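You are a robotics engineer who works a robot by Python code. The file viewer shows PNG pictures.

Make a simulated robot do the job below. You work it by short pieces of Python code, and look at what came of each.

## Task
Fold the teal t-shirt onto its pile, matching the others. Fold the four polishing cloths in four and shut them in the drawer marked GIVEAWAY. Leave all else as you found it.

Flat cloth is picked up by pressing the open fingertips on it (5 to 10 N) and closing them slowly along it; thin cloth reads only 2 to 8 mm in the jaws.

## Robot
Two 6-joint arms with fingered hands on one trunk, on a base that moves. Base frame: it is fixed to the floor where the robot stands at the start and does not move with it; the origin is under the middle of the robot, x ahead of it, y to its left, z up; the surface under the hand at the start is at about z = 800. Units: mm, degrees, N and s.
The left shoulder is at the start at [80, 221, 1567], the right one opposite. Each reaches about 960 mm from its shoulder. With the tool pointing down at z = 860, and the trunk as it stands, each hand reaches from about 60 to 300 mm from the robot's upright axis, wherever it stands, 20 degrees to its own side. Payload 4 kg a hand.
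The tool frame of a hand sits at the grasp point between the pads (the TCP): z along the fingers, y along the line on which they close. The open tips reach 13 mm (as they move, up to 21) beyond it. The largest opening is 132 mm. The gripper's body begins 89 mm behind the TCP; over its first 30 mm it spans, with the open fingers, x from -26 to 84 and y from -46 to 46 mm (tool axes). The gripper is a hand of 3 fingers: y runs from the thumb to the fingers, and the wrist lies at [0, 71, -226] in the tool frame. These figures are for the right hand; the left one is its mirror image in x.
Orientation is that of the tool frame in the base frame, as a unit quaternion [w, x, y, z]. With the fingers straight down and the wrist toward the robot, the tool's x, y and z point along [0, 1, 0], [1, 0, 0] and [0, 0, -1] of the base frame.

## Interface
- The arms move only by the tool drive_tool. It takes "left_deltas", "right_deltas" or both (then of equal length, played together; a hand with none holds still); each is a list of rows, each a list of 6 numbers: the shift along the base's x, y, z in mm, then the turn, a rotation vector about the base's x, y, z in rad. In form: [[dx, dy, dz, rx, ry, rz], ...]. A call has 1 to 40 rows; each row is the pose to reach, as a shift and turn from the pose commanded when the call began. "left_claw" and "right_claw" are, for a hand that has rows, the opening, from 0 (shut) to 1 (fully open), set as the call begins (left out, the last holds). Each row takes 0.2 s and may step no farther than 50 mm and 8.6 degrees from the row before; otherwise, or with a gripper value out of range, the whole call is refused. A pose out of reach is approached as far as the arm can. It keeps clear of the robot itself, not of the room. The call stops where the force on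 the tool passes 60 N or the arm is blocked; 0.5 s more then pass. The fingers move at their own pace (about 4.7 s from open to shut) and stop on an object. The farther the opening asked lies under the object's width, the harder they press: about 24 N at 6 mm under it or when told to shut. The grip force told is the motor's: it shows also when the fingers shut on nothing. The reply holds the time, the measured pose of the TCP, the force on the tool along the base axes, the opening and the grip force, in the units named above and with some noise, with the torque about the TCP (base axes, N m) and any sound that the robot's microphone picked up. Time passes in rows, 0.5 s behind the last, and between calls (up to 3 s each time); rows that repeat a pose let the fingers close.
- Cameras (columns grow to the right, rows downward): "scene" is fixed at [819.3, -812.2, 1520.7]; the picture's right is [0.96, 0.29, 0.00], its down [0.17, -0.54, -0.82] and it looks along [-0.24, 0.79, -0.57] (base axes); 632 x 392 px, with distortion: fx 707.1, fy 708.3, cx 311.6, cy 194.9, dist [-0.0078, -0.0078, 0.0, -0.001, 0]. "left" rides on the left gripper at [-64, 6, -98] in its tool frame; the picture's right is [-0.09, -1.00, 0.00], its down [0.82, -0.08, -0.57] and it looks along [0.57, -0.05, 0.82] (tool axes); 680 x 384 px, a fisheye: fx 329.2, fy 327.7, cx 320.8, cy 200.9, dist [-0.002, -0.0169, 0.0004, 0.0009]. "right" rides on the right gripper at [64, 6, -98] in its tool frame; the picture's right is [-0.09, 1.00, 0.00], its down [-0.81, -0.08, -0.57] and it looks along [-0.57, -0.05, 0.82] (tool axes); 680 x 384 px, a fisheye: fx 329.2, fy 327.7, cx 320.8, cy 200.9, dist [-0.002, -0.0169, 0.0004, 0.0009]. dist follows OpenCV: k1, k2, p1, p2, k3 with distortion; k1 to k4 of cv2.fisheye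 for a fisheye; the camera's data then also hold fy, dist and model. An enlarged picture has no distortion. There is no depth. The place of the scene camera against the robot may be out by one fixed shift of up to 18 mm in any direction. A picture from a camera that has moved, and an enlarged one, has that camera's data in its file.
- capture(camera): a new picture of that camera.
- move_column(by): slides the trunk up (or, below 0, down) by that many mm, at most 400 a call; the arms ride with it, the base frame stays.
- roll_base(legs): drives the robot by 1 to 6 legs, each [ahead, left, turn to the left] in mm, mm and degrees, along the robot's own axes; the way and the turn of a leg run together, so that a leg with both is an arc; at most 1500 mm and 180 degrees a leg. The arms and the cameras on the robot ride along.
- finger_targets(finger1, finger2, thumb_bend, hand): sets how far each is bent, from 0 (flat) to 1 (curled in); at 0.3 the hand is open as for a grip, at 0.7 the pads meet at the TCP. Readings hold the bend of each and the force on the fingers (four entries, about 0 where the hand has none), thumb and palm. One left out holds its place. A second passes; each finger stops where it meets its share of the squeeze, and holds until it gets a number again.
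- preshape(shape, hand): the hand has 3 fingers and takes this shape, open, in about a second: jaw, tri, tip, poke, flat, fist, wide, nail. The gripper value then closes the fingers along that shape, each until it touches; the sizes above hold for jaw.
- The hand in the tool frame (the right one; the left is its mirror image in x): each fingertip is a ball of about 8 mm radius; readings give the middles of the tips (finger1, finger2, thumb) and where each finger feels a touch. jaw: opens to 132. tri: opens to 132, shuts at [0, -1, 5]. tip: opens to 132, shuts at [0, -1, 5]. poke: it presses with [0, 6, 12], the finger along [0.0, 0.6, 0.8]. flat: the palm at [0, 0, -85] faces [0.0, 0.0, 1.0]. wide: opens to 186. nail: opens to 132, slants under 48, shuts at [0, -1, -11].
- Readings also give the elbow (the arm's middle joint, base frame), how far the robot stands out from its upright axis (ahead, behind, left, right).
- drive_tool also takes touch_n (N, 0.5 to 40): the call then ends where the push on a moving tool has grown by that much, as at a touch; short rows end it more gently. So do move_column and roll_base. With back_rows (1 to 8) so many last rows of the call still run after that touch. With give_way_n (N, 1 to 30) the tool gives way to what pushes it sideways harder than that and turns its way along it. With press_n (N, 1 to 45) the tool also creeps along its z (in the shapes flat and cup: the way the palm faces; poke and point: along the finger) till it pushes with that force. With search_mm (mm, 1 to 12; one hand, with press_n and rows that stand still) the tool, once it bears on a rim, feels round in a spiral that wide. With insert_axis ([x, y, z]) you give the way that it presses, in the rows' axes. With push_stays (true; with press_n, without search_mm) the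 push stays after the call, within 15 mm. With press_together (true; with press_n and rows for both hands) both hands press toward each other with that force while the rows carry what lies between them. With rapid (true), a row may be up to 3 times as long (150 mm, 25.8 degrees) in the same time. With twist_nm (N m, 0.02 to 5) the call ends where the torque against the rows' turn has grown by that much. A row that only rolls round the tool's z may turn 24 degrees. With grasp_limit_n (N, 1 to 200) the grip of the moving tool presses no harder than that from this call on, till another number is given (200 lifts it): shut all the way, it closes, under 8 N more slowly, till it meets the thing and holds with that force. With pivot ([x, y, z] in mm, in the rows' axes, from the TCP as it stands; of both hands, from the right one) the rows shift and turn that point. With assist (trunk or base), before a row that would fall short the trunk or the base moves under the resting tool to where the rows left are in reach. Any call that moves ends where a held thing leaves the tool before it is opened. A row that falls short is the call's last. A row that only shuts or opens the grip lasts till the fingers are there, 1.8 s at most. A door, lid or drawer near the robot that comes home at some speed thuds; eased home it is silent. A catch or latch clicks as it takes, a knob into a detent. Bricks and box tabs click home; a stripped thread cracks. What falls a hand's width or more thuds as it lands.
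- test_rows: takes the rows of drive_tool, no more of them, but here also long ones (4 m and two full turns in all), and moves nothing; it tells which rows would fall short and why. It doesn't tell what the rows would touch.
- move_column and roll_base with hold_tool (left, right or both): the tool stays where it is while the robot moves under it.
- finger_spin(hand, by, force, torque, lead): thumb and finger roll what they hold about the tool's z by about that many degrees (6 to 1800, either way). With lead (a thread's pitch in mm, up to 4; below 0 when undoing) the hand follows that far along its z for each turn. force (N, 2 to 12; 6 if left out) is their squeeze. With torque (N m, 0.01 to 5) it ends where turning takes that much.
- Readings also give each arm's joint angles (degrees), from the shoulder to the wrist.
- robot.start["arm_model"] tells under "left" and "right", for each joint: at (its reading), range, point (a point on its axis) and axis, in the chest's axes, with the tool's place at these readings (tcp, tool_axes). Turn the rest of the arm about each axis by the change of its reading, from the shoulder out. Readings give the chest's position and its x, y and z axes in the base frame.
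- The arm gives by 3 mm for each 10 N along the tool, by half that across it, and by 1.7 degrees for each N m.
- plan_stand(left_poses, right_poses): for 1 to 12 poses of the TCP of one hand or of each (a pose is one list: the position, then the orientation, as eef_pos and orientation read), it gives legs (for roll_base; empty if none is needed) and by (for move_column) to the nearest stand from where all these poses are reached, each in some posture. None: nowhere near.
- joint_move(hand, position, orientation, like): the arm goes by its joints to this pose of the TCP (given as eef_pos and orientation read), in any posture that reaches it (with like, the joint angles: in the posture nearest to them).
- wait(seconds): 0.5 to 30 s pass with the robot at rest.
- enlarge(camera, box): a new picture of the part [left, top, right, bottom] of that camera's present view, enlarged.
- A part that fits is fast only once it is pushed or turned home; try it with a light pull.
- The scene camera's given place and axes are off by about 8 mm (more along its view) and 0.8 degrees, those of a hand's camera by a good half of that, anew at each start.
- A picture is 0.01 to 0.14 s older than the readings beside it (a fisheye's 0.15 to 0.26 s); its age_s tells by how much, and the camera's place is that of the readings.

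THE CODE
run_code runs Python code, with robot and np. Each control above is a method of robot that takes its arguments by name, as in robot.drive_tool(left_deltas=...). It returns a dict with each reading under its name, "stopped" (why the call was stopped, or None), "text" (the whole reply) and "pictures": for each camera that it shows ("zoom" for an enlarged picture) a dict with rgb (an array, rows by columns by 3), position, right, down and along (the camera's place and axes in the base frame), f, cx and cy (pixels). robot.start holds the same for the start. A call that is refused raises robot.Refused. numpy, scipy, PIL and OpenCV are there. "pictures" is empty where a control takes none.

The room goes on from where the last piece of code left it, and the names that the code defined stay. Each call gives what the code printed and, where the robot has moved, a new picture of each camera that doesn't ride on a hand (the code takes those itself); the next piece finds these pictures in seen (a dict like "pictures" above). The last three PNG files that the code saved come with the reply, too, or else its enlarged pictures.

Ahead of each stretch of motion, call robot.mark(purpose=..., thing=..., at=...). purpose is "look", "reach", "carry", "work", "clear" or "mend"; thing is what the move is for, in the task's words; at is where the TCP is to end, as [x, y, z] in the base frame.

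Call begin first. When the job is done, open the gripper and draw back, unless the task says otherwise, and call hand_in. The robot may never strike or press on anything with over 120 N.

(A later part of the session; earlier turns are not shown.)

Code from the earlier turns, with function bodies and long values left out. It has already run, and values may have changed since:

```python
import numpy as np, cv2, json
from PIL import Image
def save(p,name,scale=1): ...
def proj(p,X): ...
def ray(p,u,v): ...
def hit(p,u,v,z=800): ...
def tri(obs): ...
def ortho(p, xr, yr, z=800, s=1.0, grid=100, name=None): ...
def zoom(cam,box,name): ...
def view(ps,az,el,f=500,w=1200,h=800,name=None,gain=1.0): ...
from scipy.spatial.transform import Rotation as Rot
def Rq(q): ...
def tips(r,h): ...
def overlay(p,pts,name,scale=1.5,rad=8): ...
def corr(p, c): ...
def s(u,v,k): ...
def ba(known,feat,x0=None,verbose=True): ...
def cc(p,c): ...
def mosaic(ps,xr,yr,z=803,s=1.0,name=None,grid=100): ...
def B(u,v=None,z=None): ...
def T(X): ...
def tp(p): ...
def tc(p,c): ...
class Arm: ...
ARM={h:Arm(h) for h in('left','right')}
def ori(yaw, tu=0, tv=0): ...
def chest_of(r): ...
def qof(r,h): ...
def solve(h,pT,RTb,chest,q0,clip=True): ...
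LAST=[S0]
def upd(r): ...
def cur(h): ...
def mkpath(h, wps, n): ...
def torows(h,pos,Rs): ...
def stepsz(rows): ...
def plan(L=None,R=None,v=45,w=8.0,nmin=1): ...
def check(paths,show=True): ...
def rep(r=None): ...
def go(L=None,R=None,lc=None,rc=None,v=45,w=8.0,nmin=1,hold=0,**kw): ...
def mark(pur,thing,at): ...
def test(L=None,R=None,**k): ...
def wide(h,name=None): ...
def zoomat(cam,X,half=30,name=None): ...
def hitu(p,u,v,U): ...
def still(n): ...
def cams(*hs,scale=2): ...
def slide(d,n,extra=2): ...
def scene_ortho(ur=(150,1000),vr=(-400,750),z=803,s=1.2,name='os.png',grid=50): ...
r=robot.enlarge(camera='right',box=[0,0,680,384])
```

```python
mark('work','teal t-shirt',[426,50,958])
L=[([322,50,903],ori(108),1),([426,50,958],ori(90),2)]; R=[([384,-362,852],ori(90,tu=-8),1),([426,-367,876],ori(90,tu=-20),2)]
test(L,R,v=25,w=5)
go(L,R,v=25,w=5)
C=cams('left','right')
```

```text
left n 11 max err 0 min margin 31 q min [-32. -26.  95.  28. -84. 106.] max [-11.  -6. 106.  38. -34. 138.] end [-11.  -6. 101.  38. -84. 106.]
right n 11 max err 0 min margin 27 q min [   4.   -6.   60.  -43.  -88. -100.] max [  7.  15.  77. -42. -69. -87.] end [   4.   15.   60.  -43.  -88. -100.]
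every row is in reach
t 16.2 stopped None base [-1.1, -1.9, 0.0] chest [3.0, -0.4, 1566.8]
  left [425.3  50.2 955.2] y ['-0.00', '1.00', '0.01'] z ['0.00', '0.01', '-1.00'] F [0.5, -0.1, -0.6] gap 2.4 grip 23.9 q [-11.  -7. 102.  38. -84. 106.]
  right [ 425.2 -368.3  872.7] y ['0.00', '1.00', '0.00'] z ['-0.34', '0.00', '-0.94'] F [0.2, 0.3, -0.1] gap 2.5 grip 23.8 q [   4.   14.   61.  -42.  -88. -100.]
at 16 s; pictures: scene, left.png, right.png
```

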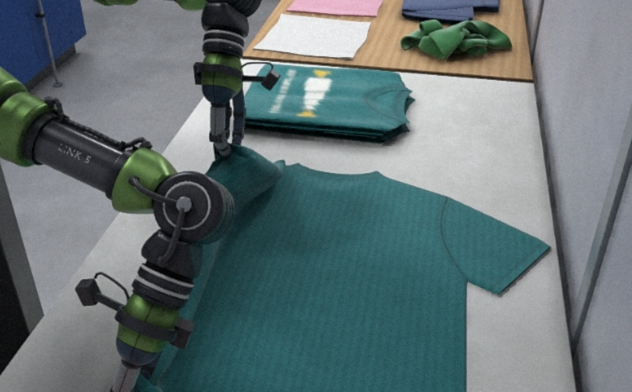

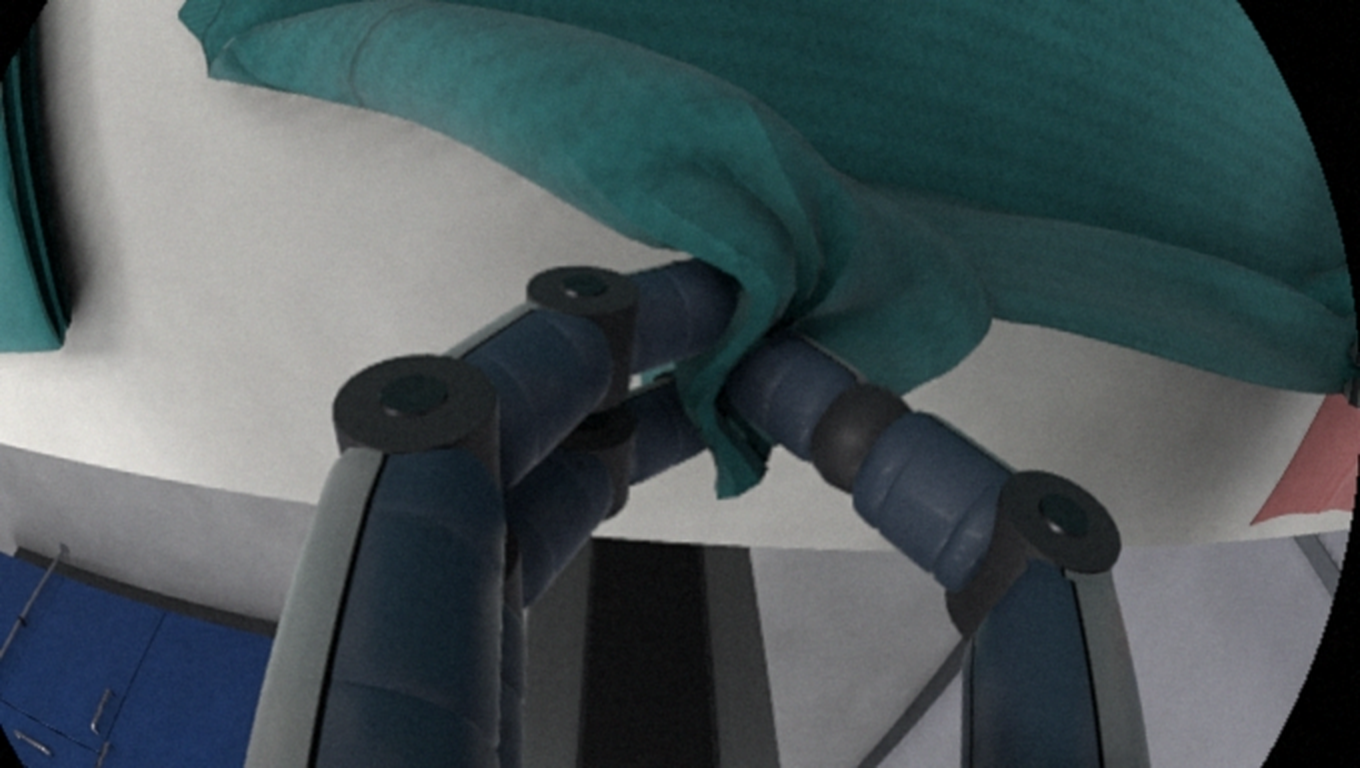

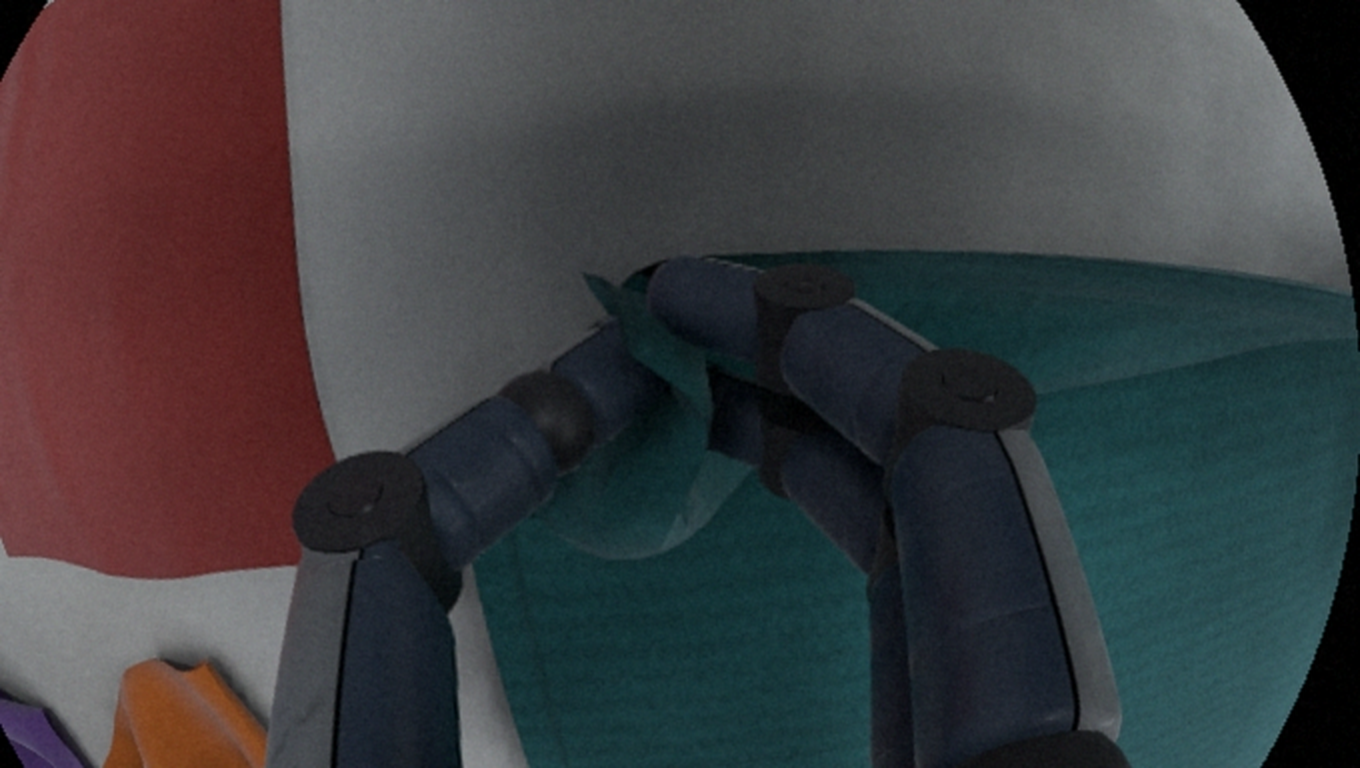

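```python
def chest_at(u,v,z,hd=5.0):
    return (B([u,v,z]),Rot.from_rotvec([0,0,np.radians(hd)]).as_matrix())
def chain(h,poses,chest,q0=None,show=True):
    q=qof(LAST[0],h) if q0 is None else q0; out=[]
    for p,R in poses:
        q,e=solve(h,p,R,chest,q); 
        el=T(chest[0]+chest[1]@ARM[h].fk(q)[2][2]); wr=T(chest[0]+chest[1]@ARM[h].fk(q)[2][4])
        if show: print('  ',h,np.round(p),q.round(),'e %.0f m %.0f'%(e,ARM[h].margin(q)),'elbow',el.round(),'wrist',wr.round())
    return q
for z in(1567,1470,1400):
    c=chest_at(190,-100,z); print(z)
    chain('left',[cur('left'),([590,50,835],ori(75,tu=-30)),([590,50,835],ori(90,tu=-45)),([590,50,835],ori(90,tu=-60)),([893,42,817],ori(100)),([893,42,817],ori(120)),([545,42,835],ori(120,tu=45)),([545,42,835],ori(90,tu=70))],c)
    chain('right',[cur('right'),([495,-370,835],ori(90,tu=-45)),([495,-370,835],ori(90,tu=-60)),([797,-382,817],ori(90)),([640,-370,835],ori(90,tu=45)),([640,-370,835],ori(90,tu=70))],c)
```

```text
1567
   left [425.  50. 955.] [ -1. -34. 121.  40. -87.  89.] e 0 m 26 elbow [  85.  123. 1236.] wrist [ 425.  119. 1181.]
   left [590  50 835] [ -0.  24.  32.  39. -97.  76.] e 0 m 18 elbow [ 455.  120. 1242.] wrist [ 719.  118. 1021.]
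   left [590  50 835] [ -0.  39.   2.  39. -86.  87.] e 28 m -0 elbow [ 532.  121. 1302.] wrist [ 728.  121. 1019.]
   left [590  50 835] [  0.  39.   2.  37. -97.  95.] e 82 m -0 elbow [ 531.  121. 1301.] wrist [ 728.  121. 1019.]
   left [893  42 817] [ -1.  48.   2.  45. -50.  73.] e 90 m -0 elbow [ 570.  116. 1347.] wrist [ 809.  112. 1099.]
   left [893  42 817] [ -2.  47.   2.  48. -36.  88.] e 79 m -0 elbow [ 566.  111. 1341.] wrist [ 800.  104. 1089.]
   left [545  42 835] [   2.  125.    1.  104.  -58. -173.] e 1332 m -1 elbow [ 549.  133. 1814.] wrist [ 847.  146. 1986.]
   left [545  42 835] [   9.  125.    1.   61. -103. -173.] e 1130 m -1 elbow [ 545.  167. 1814.] wrist [ 840.  216. 1986.]
   right [ 425. -368.  873.] [ -6. -19.  95. -38. -99. -90.] e 0 m 16 elbow [ 180. -329. 1200.] wrist [ 503. -298. 1085.]
   right [ 495 -370  835] [  -3.   13.   44.  -39. -101.  -96.] e 0 m 14 elbow [ 387. -314. 1211.] wrist [ 654. -299.  995.]
   right [ 495 -370  835] [  -3.   27.   16.  -37. -101.  -96.] e 31 m 14 elbow [ 468. -311. 1250.] wrist [ 673. -300.  974.]
   right [ 797 -382  817] [ -1.  44.   1. -47. -57. -59.] e 27 m -1 elbow [ 555. -316. 1327.] wrist [ 775. -312. 1062.]
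   right [ 640 -370  835] [  -7.  125.    1. -115.  -87.  173.] e 1289 m -1 elbow [ 547. -286. 1815.] wrist [ 843. -249. 1986.]
   right [ 640 -370  835] [-11. 125.   1. -61. -68. 173.] e 1176 m -1 elbow [ 544. -266. 1815.] wrist [ 837. -208. 1986.]
1470
   left [425.  50. 955.] [  -1.  -35.  138.   40. -100.   99.] e 0 m 9 elbow [  83.  123. 1140.] wrist [ 425.  119. 1181.]
   left [590  50 835] [  -0.   13.   67.   43. -115.   93.] e 0 m 0 elbow [ 387.  120. 1114.] wrist [ 719.  118. 1021.]
   left [590  50 835] [  -0.   21.   51.   43. -111.  108.] e 0 m 4 elbow [ 435.  121. 1134.] wrist [750. 121. 995.]
   left [590  50 835] [   0.   35.   21.   42. -109.  107.] e 17 m 6 elbow [ 510.  121. 1184.] wrist [772. 121. 962.]
   left [893  42 817] [ -1.  52.   5.  46. -58.  76.] e 30 m 3 elbow [ 585.  116. 1273.] wrist [ 855.  112. 1059.]
   left [893  42 817] [ -2.  51.   5.  49. -45.  90.] e 13 m 3 elbow [ 582.  111. 1267.] wrist [ 848.  103. 1049.]
   left [545  42 835] [   4.  125.    1.  114.  -68. -173.] e 1254 m -1 elbow [ 549.  139. 1717.] wrist [ 846.  159. 1889.]
   left [545  42 835] [  10.  125.    1.   56.  -90. -173.] e 1053 m -1 elbow [ 545.  168. 1717.] wrist [ 839.  217. 1889.]
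   right [ 425. -368.  873.] [  -6.  -22.  114.  -41. -111. -100.] e 0 m 4 elbow [ 161. -331. 1108.] wrist [ 503. -298. 1085.]
   right [ 495 -370  835] [  -3.    4.   75.  -44. -116. -111.] e 7 m -1 elbow [ 327. -318. 1099.] wrist [ 655. -299.  995.]
   right [ 495 -370  835] [  -3.   14.   54.  -44. -116. -114.] e 19 m -1 elbow [ 390. -315. 1115.] wrist [ 691. -299.  948.]
   right [ 797 -382  817] [ -1.  27.  50. -41. -81. -81.] e 0 m 34 elbow [ 472. -317. 1156.] wrist [ 797. -311. 1043.]
   right [ 640 -370  835] [ -6. -23.  99. -59. -54. -40.] e 0 m 43 elbow [ 158. -332. 1109.] wrist [ 480. -299.  995.]
   right [ 640 -370  835] [ -8. -24.  85. -96. -47.  13.] e 0 m 42 elbow [ 150. -337. 1112.] wrist [ 428. -299.  912.]
1400
   left [425.  50. 955.] [  -1.  -31.  148.   43. -110.  108.] e 1 m -1 elbow [ 103.  122. 1060.] wrist [ 425.  119. 1180.]
   left [590  50 835] [  -0.   11.   82.   49. -116.  103.] e 41 m -1 elbow [ 376.  120. 1040.] wrist [ 720.  120. 1022.]
   left [590  50 835] [   0.   17.   69.   48. -116.  120.] e 24 m -1 elbow [ 411.  121. 1053.] wrist [750. 121. 995.]
   left [590  50 835] [   0.   27.   46.   49. -116.  121.] e 29 m -1 elbow [ 470.  121. 1085.] wrist [786. 121. 948.]
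   left [893  42 817] [ -1.  46.  30.  42. -72.  89.] e 0 m 28 elbow [ 560.  116. 1166.] wrist [ 881.  112. 1043.]
   left [893  42 817] [ -2.  38.  44.  38. -64. 110.] e 0 m 42 elbow [ 524.  113. 1127.] wrist [ 858.  103. 1043.]
   left [545  42 835] [-11. -42. 117.  79. -24.  53.] e 0 m 24 elbow [  46.  162. 1096.] wrist [360. 103. 970.]
   left [545  42 835] [ -7. -42. 106. 101. -34. -11.] e 0 m 24 elbow [  44.  148. 1096.] wrist [333. 113. 912.]
   right [ 425. -368.  873.] [  -6.  -22.  126.  -45. -116. -109.] e 19 m -1 elbow [ 164. -331. 1037.] wrist [ 503. -298. 1085.]
   right [ 495 -370  835] [  -3.    2.   89.  -49. -116. -121.] e 54 m -1 elbow [ 315. -318. 1027.] wrist [ 657. -297.  996.]
   right [ 495 -370  835] [  -3.    9.   72.  -51. -116. -127.] e 72 m -1 elbow [ 362. -315. 1036.] wrist [ 695. -295.  950.]
   right [ 797 -382  817] [ -1.  24.  67. -40. -91. -90.] e 0 m 24 elbow [ 454. -318. 1075.] wrist [ 797. -311. 1043.]
   right [ 640 -370  835] [ -6. -25. 113. -53. -60. -51.] e 0 m 34 elbow [ 142. -334. 1044.] wrist [ 480. -299.  995.]
   right [ 640 -370  835] [ -8. -29. 101. -86. -47.  -2.] e 0 m 37 elbow [ 117. -341. 1054.] wrist [ 428. -299.  912.]
at 16 s; pictures: none, as the robot has not moved
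```

```python
def basepose():
    x,y,hd=LAST[0]['robot x, y, heading']; return T([x,y,0])[:2],hd
def leg_to(u,v,hd=5.0):
    x,y,h0=LAST[0]['robot x, y, heading']; d=B([u,v,0])-np.array([x,y,0])
    a=np.radians(hd-h0); k=1 if abs(a)<1e-3 else (a/2)/np.sin(a/2)
    d=Rot.from_rotvec([0,0,-np.radians((h0+hd)/2)]).apply(d)*k
    return [float(d[0]),float(d[1]),float(hd-h0)]
mark('work','teal t-shirt',[426,50,958])
r=upd(robot.roll_base(legs=[leg_to(190,-100)],hold_tool='both')); rep(r); print(basepose())
for k in('left','right'): print(r[k+'_elbow'])
C=cams('left','right')
```

```text
t 21.4 stopped None base [196.0, -84.3, 5.2] chest [195.0, -80.7, 1566.8]
  left [419.6  52.1 955. ] y ['-0.01', '1.00', '0.00'] z ['0.00', '0.00', '-1.00'] F [0.0, -0.2, -0.5] gap 2.4 grip 24.1 q [ -1. -35. 122.  40. -87.  89.]
  right [ 422.  -366.3  873.1] y ['-0.01', '1.00', '-0.00'] z ['-0.34', '-0.01', '-0.94'] F [0.7, -0.1, 0.5] gap 2.2 grip 24.4 q [ -6. -20.  96. -39. -98. -90.]
(array([ 187.9, -101.1]), 5.2)
[68.0, 132.0, 1239.0]
[204.0, -311.0, 1201.0]
at 22 s; pictures: scene, left.png, right.png
```

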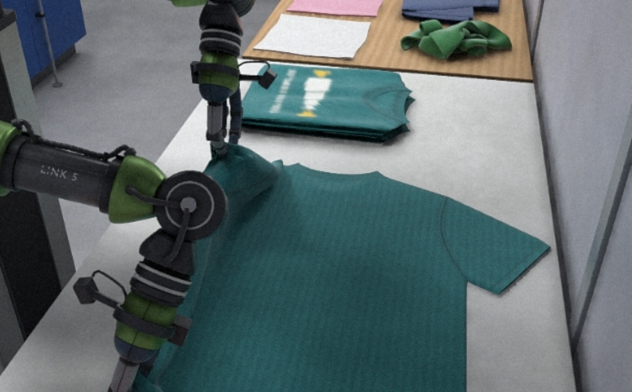

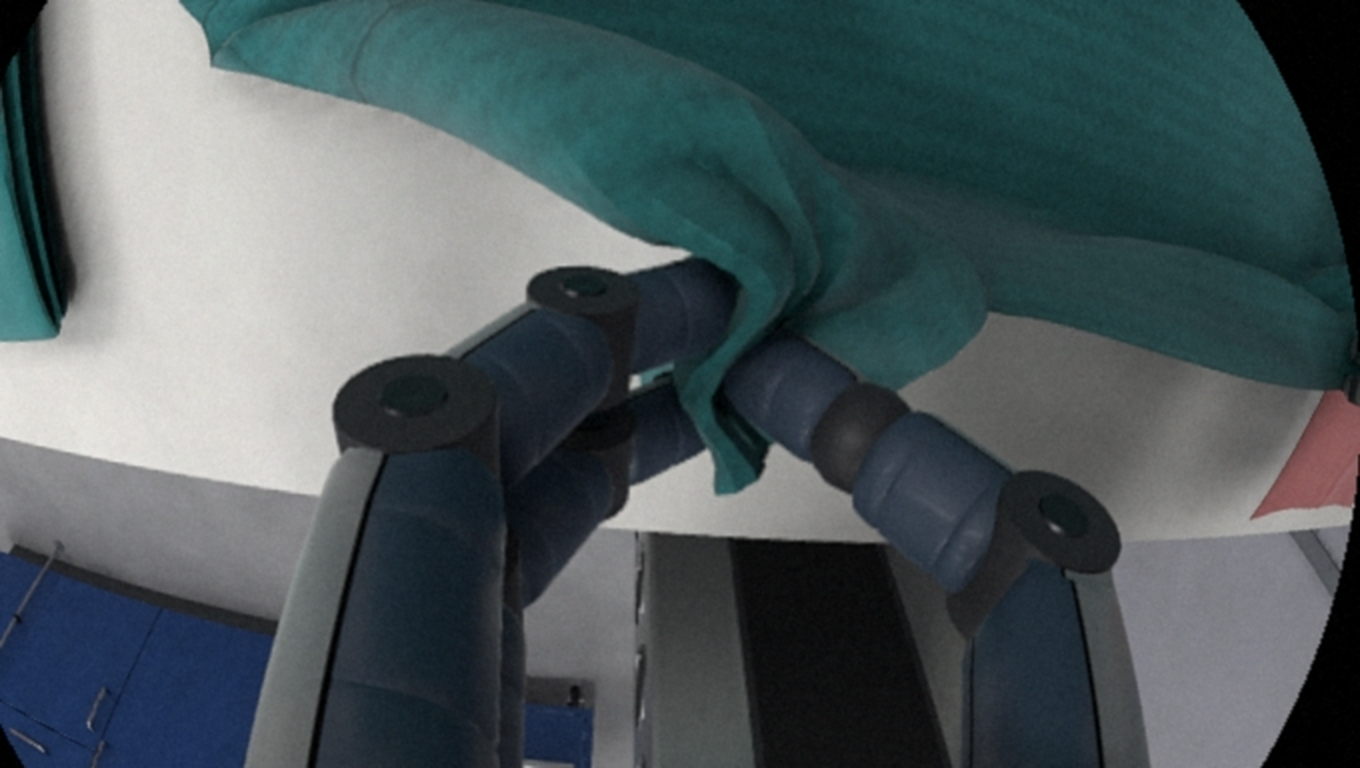

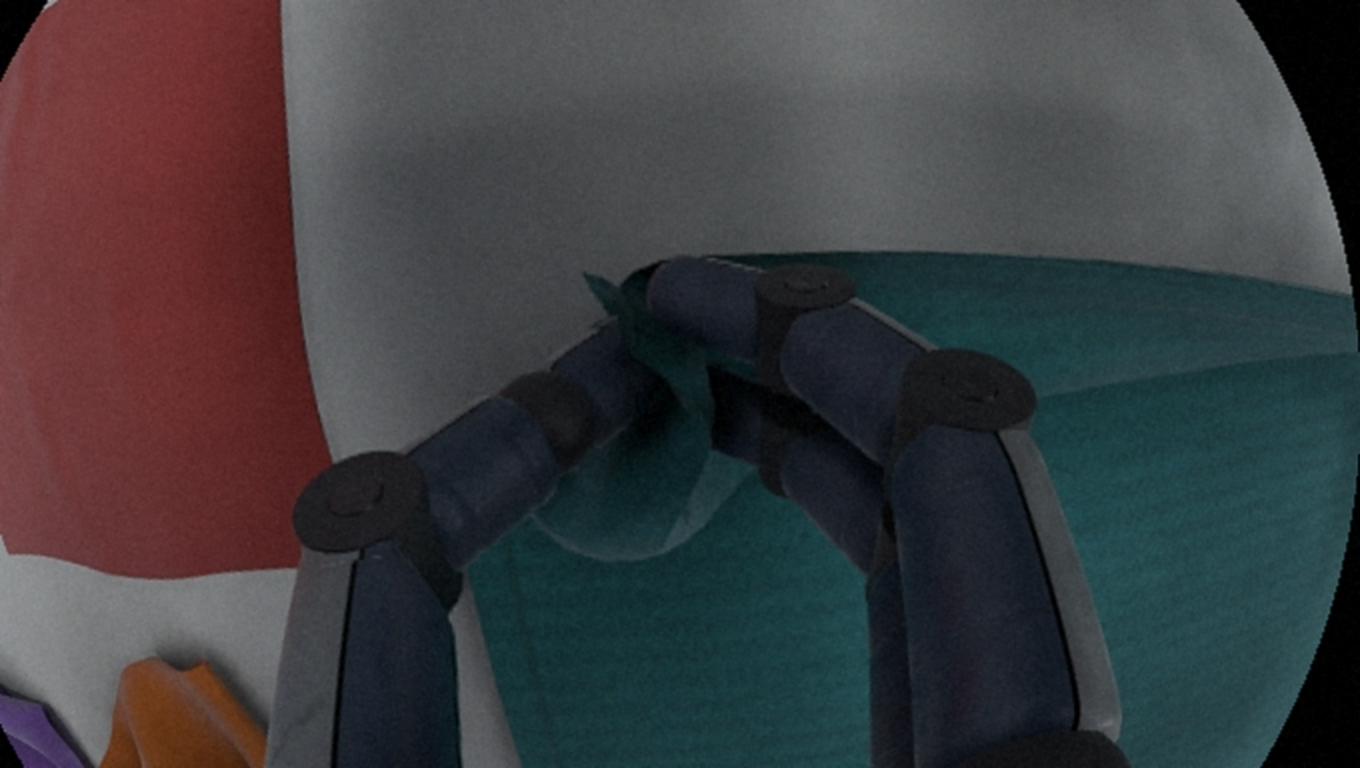

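```python
mark('work','teal t-shirt',[520,50,905])
L=[([470,52,945],ori(86,tu=-22),1),([520,52,905],ori(82,tu=-42),2)]; R=[([445,-368,871],ori(90,tu=-34),1),([465,-370,862],ori(90,tu=-48),2)]
test(L,R,v=25,w=5)
go(L,R,v=25,w=5)
C=cams('left','right')
```

```text
left n 11 max err 0 min margin 1 q min [  -1.  -32.   63.   40. -114.   91.] max [ -0.  10. 120.  45. -90. 103.] end [  -0.   10.   63.   44. -113.  101.]
right n 11 max err 0 min margin 7 q min [  -5.  -18.   57.  -40. -108. -102.] max [  -3.    6.   94.  -39. -100.  -91.] end [  -3.    6.   57.  -40. -108. -102.]
every row is in reach
t 24.7 stopped None base [195.9, -84.3, 5.2] chest [197.6, -80.5, 1566.8]
  left [520.3  51.9 905. ] y ['0.11', '0.99', '-0.10'] z ['-0.67', '0.00', '-0.74'] F [0.9, -0.8, -2.7] gap 2.2 grip 24.1 q [  -0.    9.   64.   44. -114.  101.]
  right [ 465.4 -369.9  862. ] y ['0.00', '1.00', '-0.00'] z ['-0.74', '0.00', '-0.67'] F [0.7, -0.1, 1.5] gap 1.9 grip 24.0 q [  -3.    5.   59.  -40. -109. -102.]
at 25 s; pictures: scene, left.png, right.png
```

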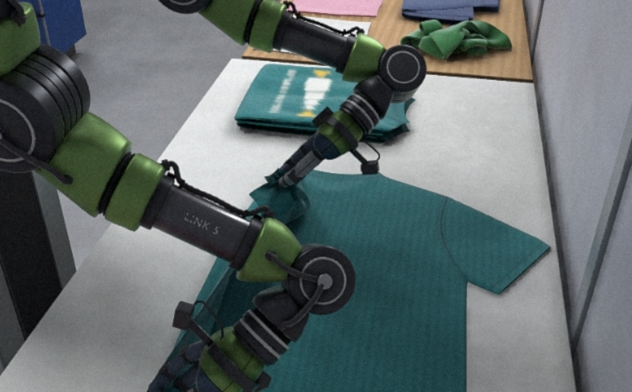

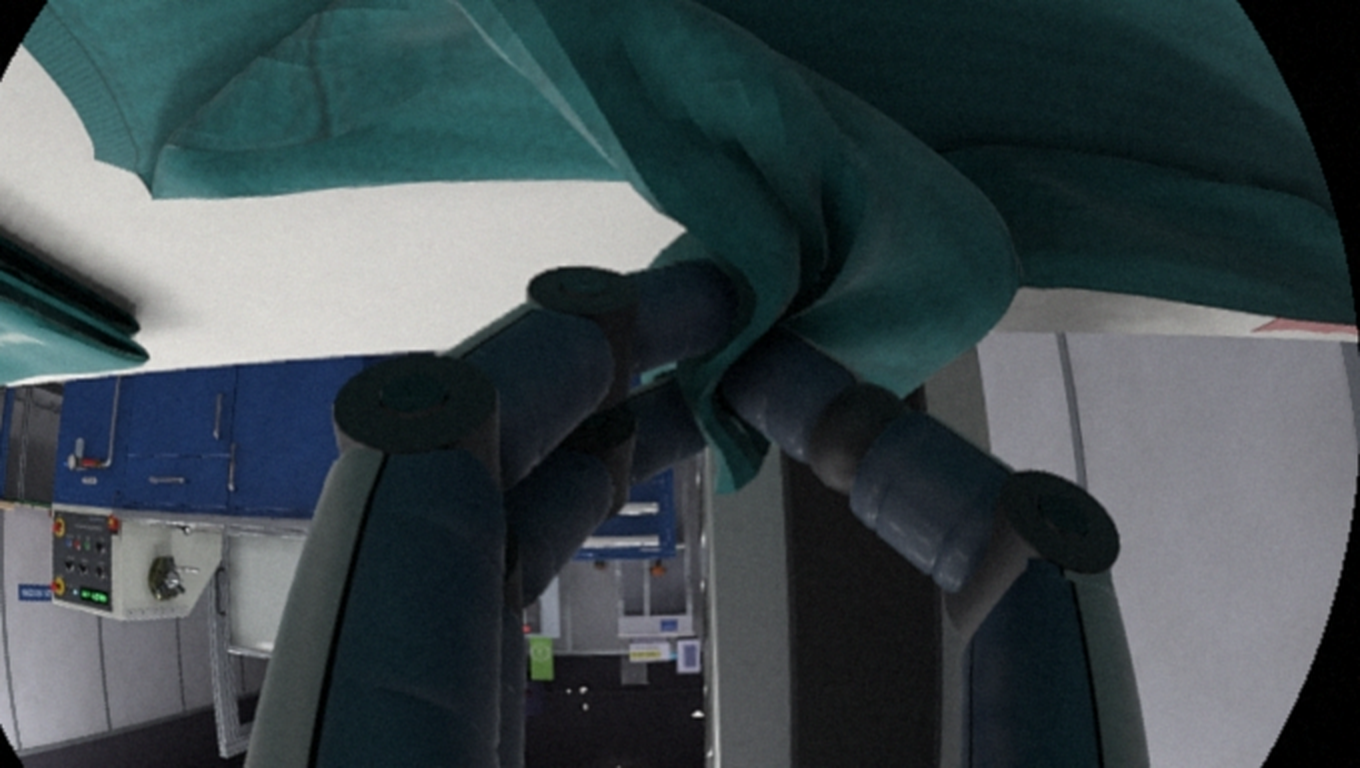

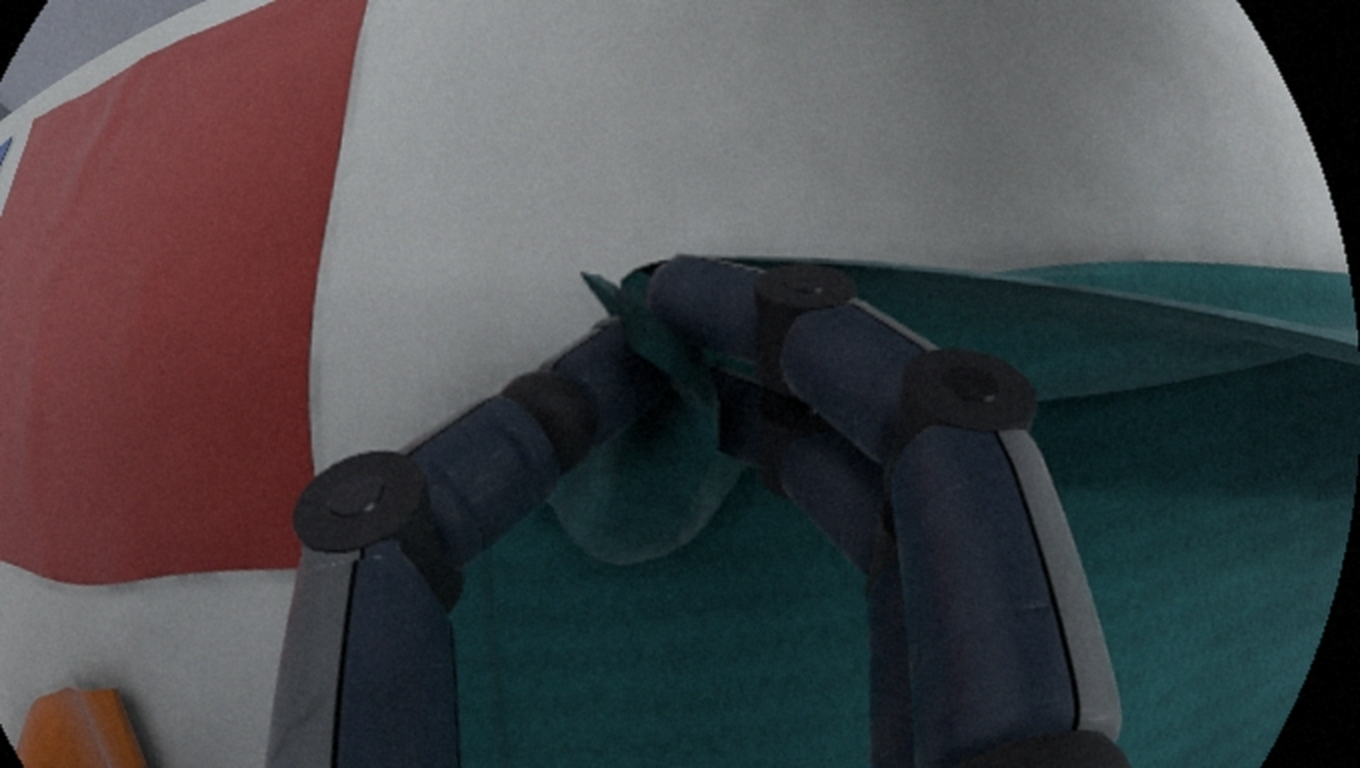

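```python
def wides(*hs):
    return {h:tc(wide(h),h) for h in hs}
W=wides('left','right')
a=ortho(W['left'],(250,750),(-500,350),z=806,s=1.4,grid=50); b=ortho(W['right'],(250,750),(-500,350),z=806,s=1.4,grid=50)
Image.fromarray(a).save('o1.png'); Image.fromarray(b).save('o2.png')
zs=zoom('scene',(130,140,420,392),'zs.png')
```

```text
at 25 s; pictures: o1.png, o2.png, zs.png
```

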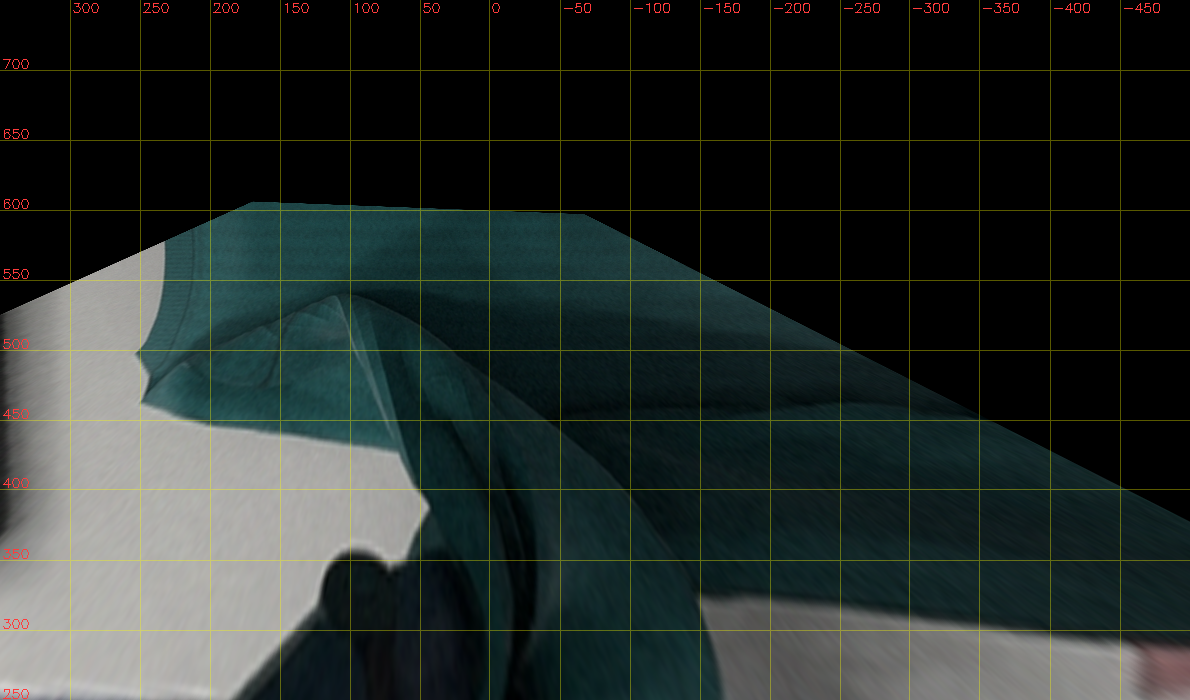

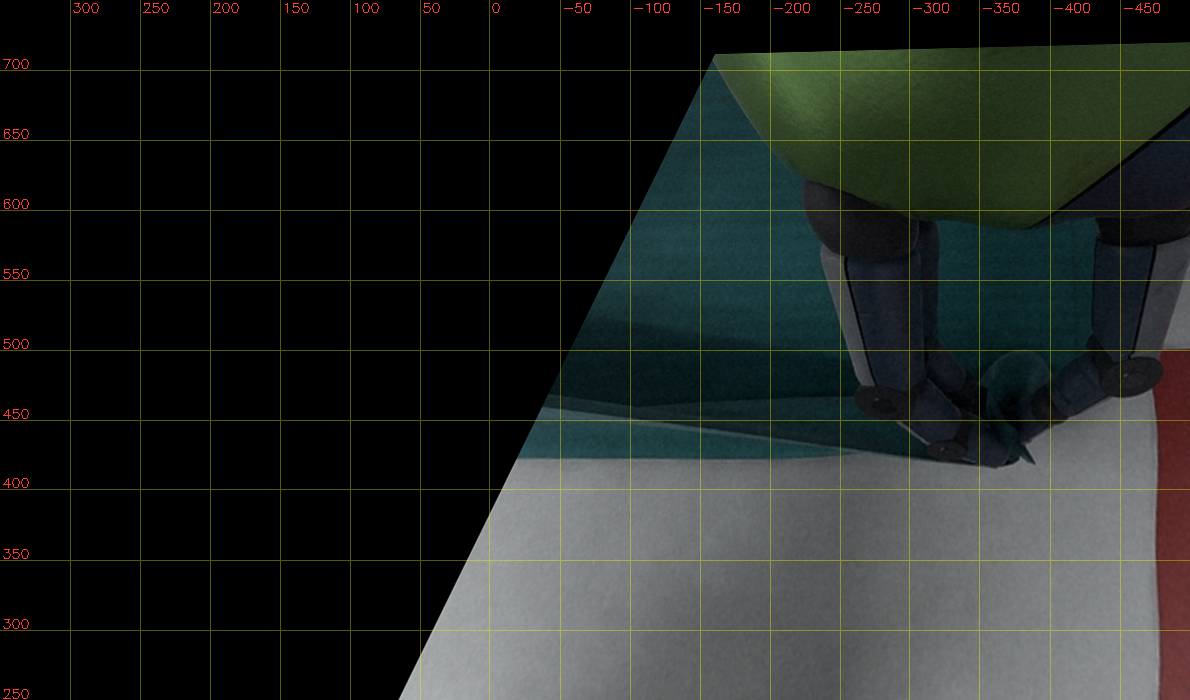

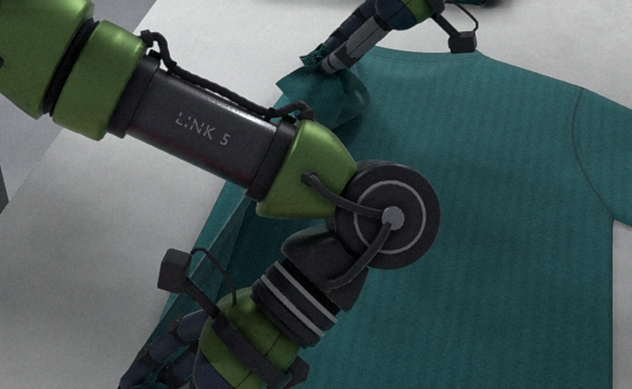

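```python
mark('work','teal t-shirt',[590,72,850])
L=[([560,64,885],ori(78,tu=-40),1),([592,72,850],ori(75,tu=-35),2)]; R=[([485,-370,854],ori(90,tu=-52),1),([502,-372,840],ori(90,tu=-54),2)]
test(L,R,v=20,w=5)
go(L,R,v=20,w=5)
def look(ur=(250,750),vr=(-500,350),z=806,hs=('left','right'),s=1.4):
    W=wides(*hs)
    for h in hs: ortho(W[h],ur,vr,z=z,s=s,grid=50,name='o_'+h+'.png')
    return W
W=look()
zs=zoom('scene',(130,140,420,392),'zs.png')
```

```text
left n 6 max err 0 min margin 2 q min [  -0.   12.   18.   37. -113.   74.] max [  2.  32.  60.  43. -97.  99.] end [  2.  32.  18.  37. -97.  74.]
right n 6 max err 8 min margin 7 q min [  -3.    8.   18.  -40. -108. -102.] max [ -2.  26.  54. -38. -97. -94.] end [ -2.  26.  18. -38. -98. -94.]
right hand would fall short: row 6 (row 6: the arm is stretched; short by 4.0 mm and 0.0 degrees; the last pose is in reach with the trunk moved by -50.0 mm; with assist the robot looks for a place from which the rows are in reach)
t 26.4 stopped None base [195.9, -84.3, 5.2] chest [199.8, -80.3, 1566.6]
  left [592.9  71.6 849. ] y ['0.21', '0.97', '-0.15'] z ['-0.58', '-0.00', '-0.82'] F [0.2, -1.7, -2.9] gap 2.1 grip 24.1 q [   2.   29.   25.   38. -100.   77.]
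  right [ 501.4 -371.9  840.8] y ['0.00', '1.00', '0.00'] z ['-0.81', '0.00', '-0.59'] F [0.9, 1.0, 0.9] gap 1.9 grip 24.7 q [ -2.  31.   8. -38. -93. -91.]
at 27 s; pictures: scene, o_left.png, o_right.png, zs.png
```

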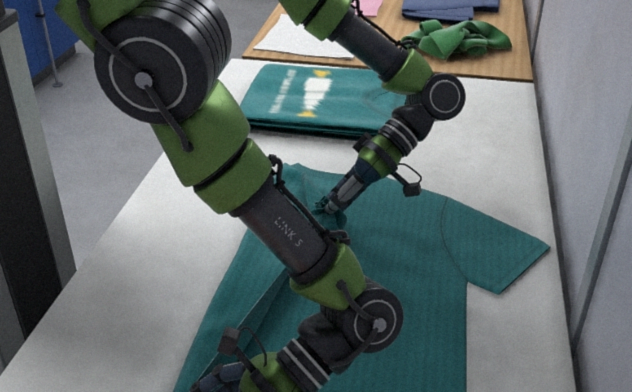

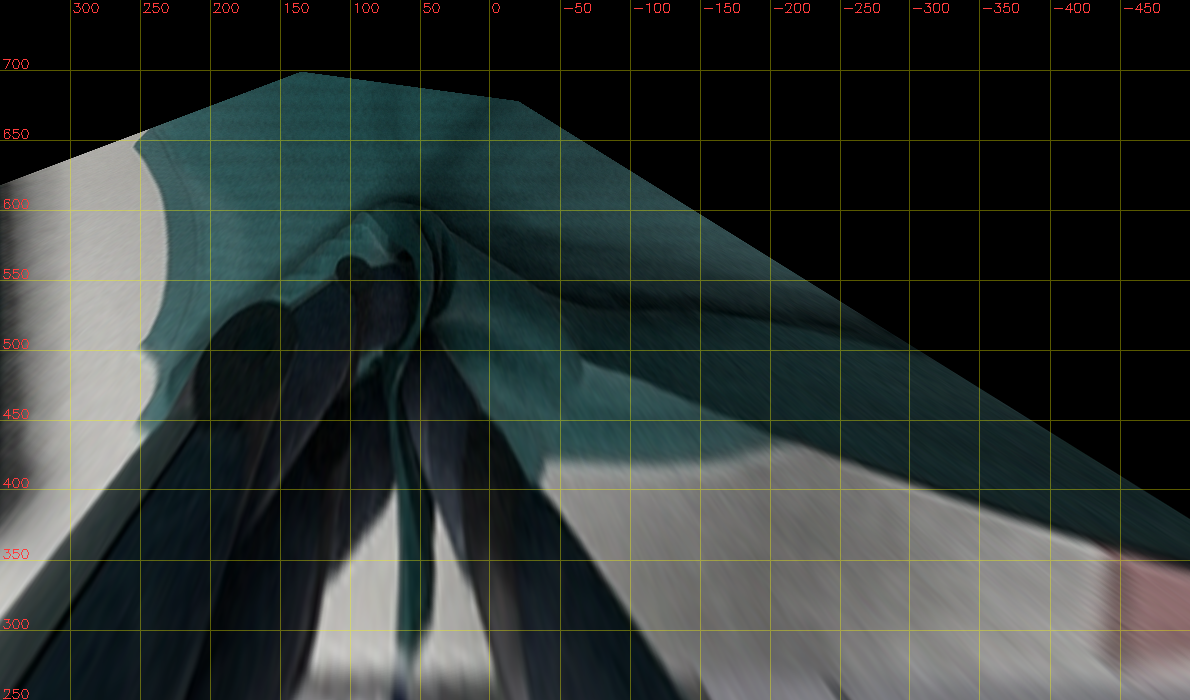

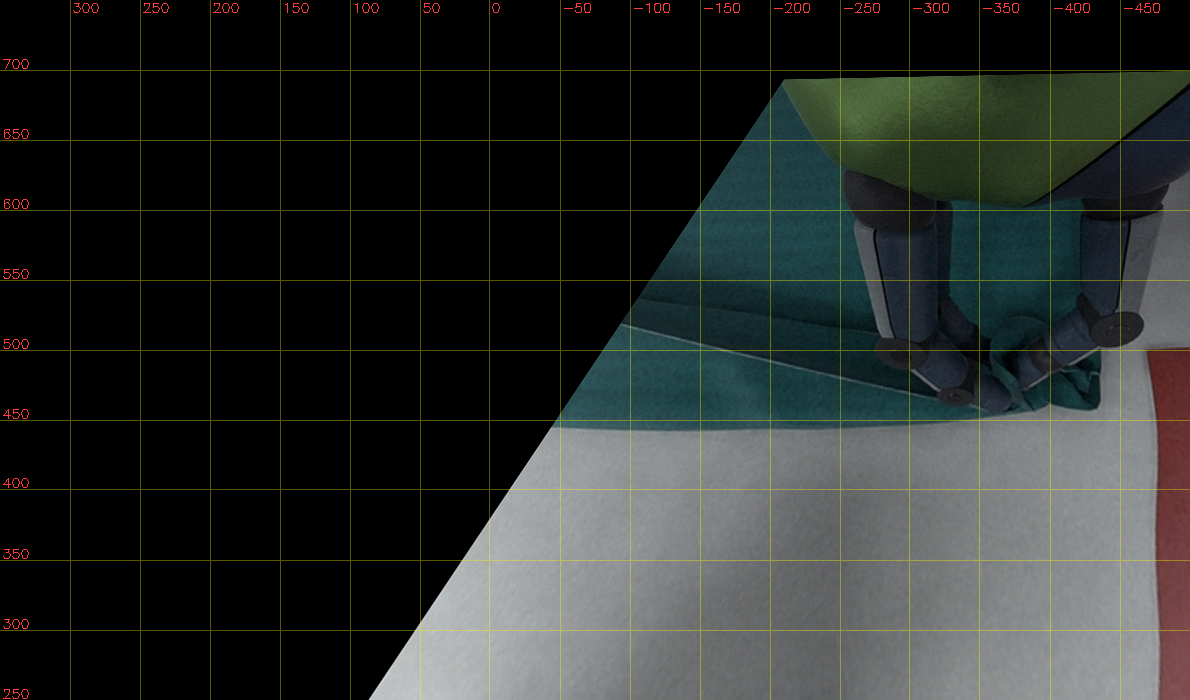

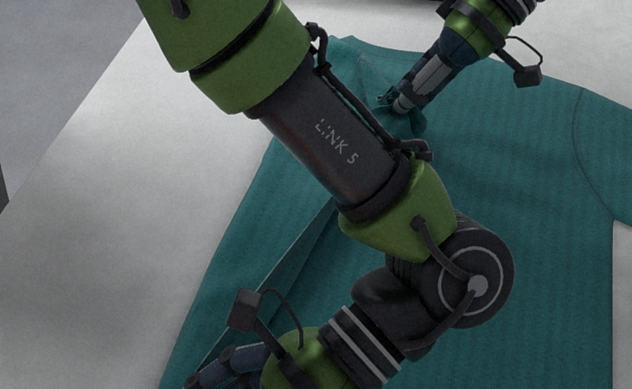

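```python
mark('work','teal t-shirt',[574,72,848])
go([([574,72,848],None)],[([478,-372,841],None)],v=10)
W=look(hs=('right',))
zs=zoom('scene',(130,140,420,392),'zs.png')
```

```text
t 28.1 stopped None base [195.9, -84.3, 5.2] chest [198.8, -80.3, 1566.6]
  left [574.4  72.5 848.7] y ['0.21', '0.97', '-0.15'] z ['-0.57', '-0.00', '-0.82'] F [1.4, -1.5, -2.1] gap 2.1 grip 23.3 q [   2.   22.   37.   38. -104.   80.]
  right [ 476.9 -371.6  842.4] y ['0.00', '1.00', '0.00'] z ['-0.81', '0.00', '-0.59'] F [1.2, 1.5, 1.4] gap 1.9 grip 24.2 q [  -2.   17.   35.  -39. -103.  -99.]
at 28 s; pictures: scene, o_right.png, zs.png
```

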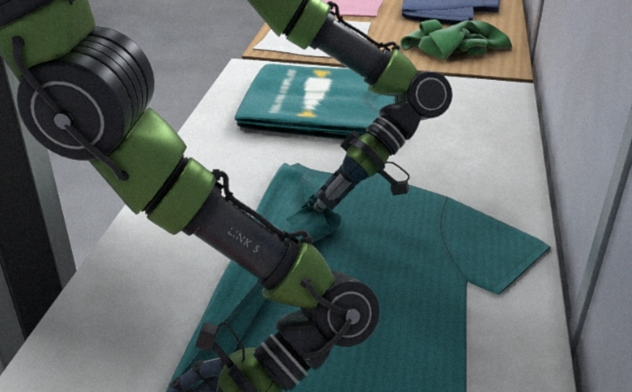

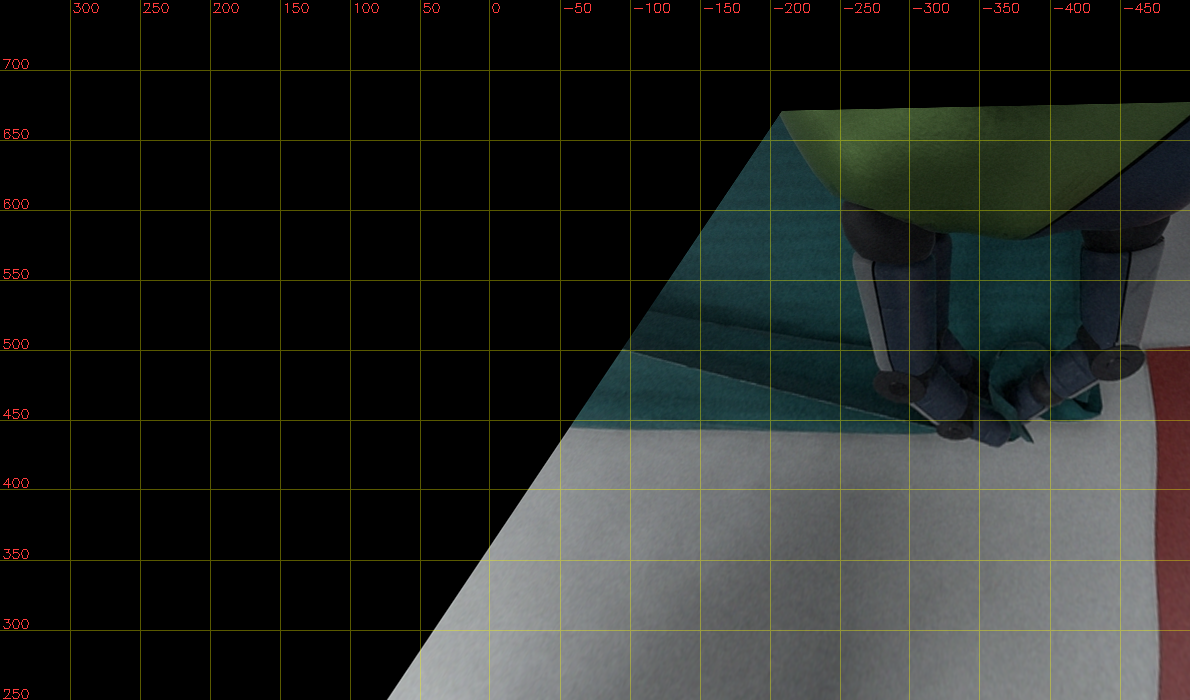

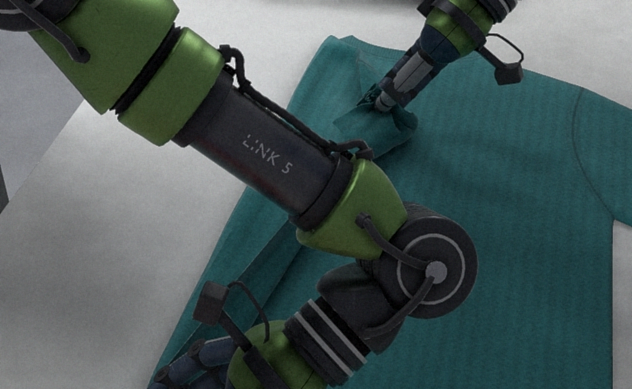

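```python
go([([592,72,848],None)],[([497,-372,842],None)],v=14)
mark('clear','teal t-shirt',[680,60,920])
L=[([594,72,850],None,1),([600,72,856],None,2),([690,60,935],ori(100,tu=-8),3.2)]
R=[([499,-372,844],None,1),([506,-372,851],None,2),([620,-378,930],ori(90,tu=-12),3.2)]
test(L,R,v=35,w=8)
go(L,R,lc=0.42,rc=0.42,v=35,w=8)
W=look(ur=(350,1000),vr=(-500,350))
scene_ortho();
```

```text
t 29.1 stopped None base [195.9, -84.3, 5.1] chest [200.0, -80.3, 1566.6]
  left [592.   71.9 846.9] y ['0.21', '0.97', '-0.15'] z ['-0.57', '-0.00', '-0.82'] F [1.4, -1.6, -2.4] gap 2.1 grip 24.2 q [  2.  29.  25.  38. -99.  76.]
  right [ 497.5 -372.4  840.8] y ['0.00', '1.00', '0.00'] z ['-0.81', '0.00', '-0.59'] F [1.0, 1.6, 0.9] gap 1.9 grip 23.9 q [ -2.  24.  22. -39. -98. -95.]
left n 17 max err 0 min margin 14 q min [   1.   10.   18.   37. -101.   74.] max [  3.  32.  79.  41. -89. 102.] end [  1.  10.  79.  39. -89. 102.]
right n 17 max err 1125 min margin -1 q min [ -11.   29.    1.  -94. -103.  -92.] max [ -2. 125.  12. -38. -76. 173.] end [-10. 125.   1. -85. -89. 173.]
every row is in reach
t 34.8 stopped None base [195.9, -84.3, 5.1] chest [198.1, -80.6, 1566.6]
  left [689.1  60.1 936.3] y ['-0.17', '0.98', '0.03'] z ['-0.14', '0.00', '-0.99'] F [-0.4, 0.4, -1.5] gap 55.2 grip 0.0 q [  0.   9.  80.  39. -90. 102.]
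  right [ 618.  -377.6  931.5] y ['-0.00', '1.00', '-0.00'] z ['-0.21', '-0.00', '-0.98'] F [0.3, 0.1, 0.5] gap 55.5 grip 0.0 q [  -1.    2.   87.  -40. -100.  -96.]
at 35 s; pictures: scene, o_left.png, o_right.png, os.png
```

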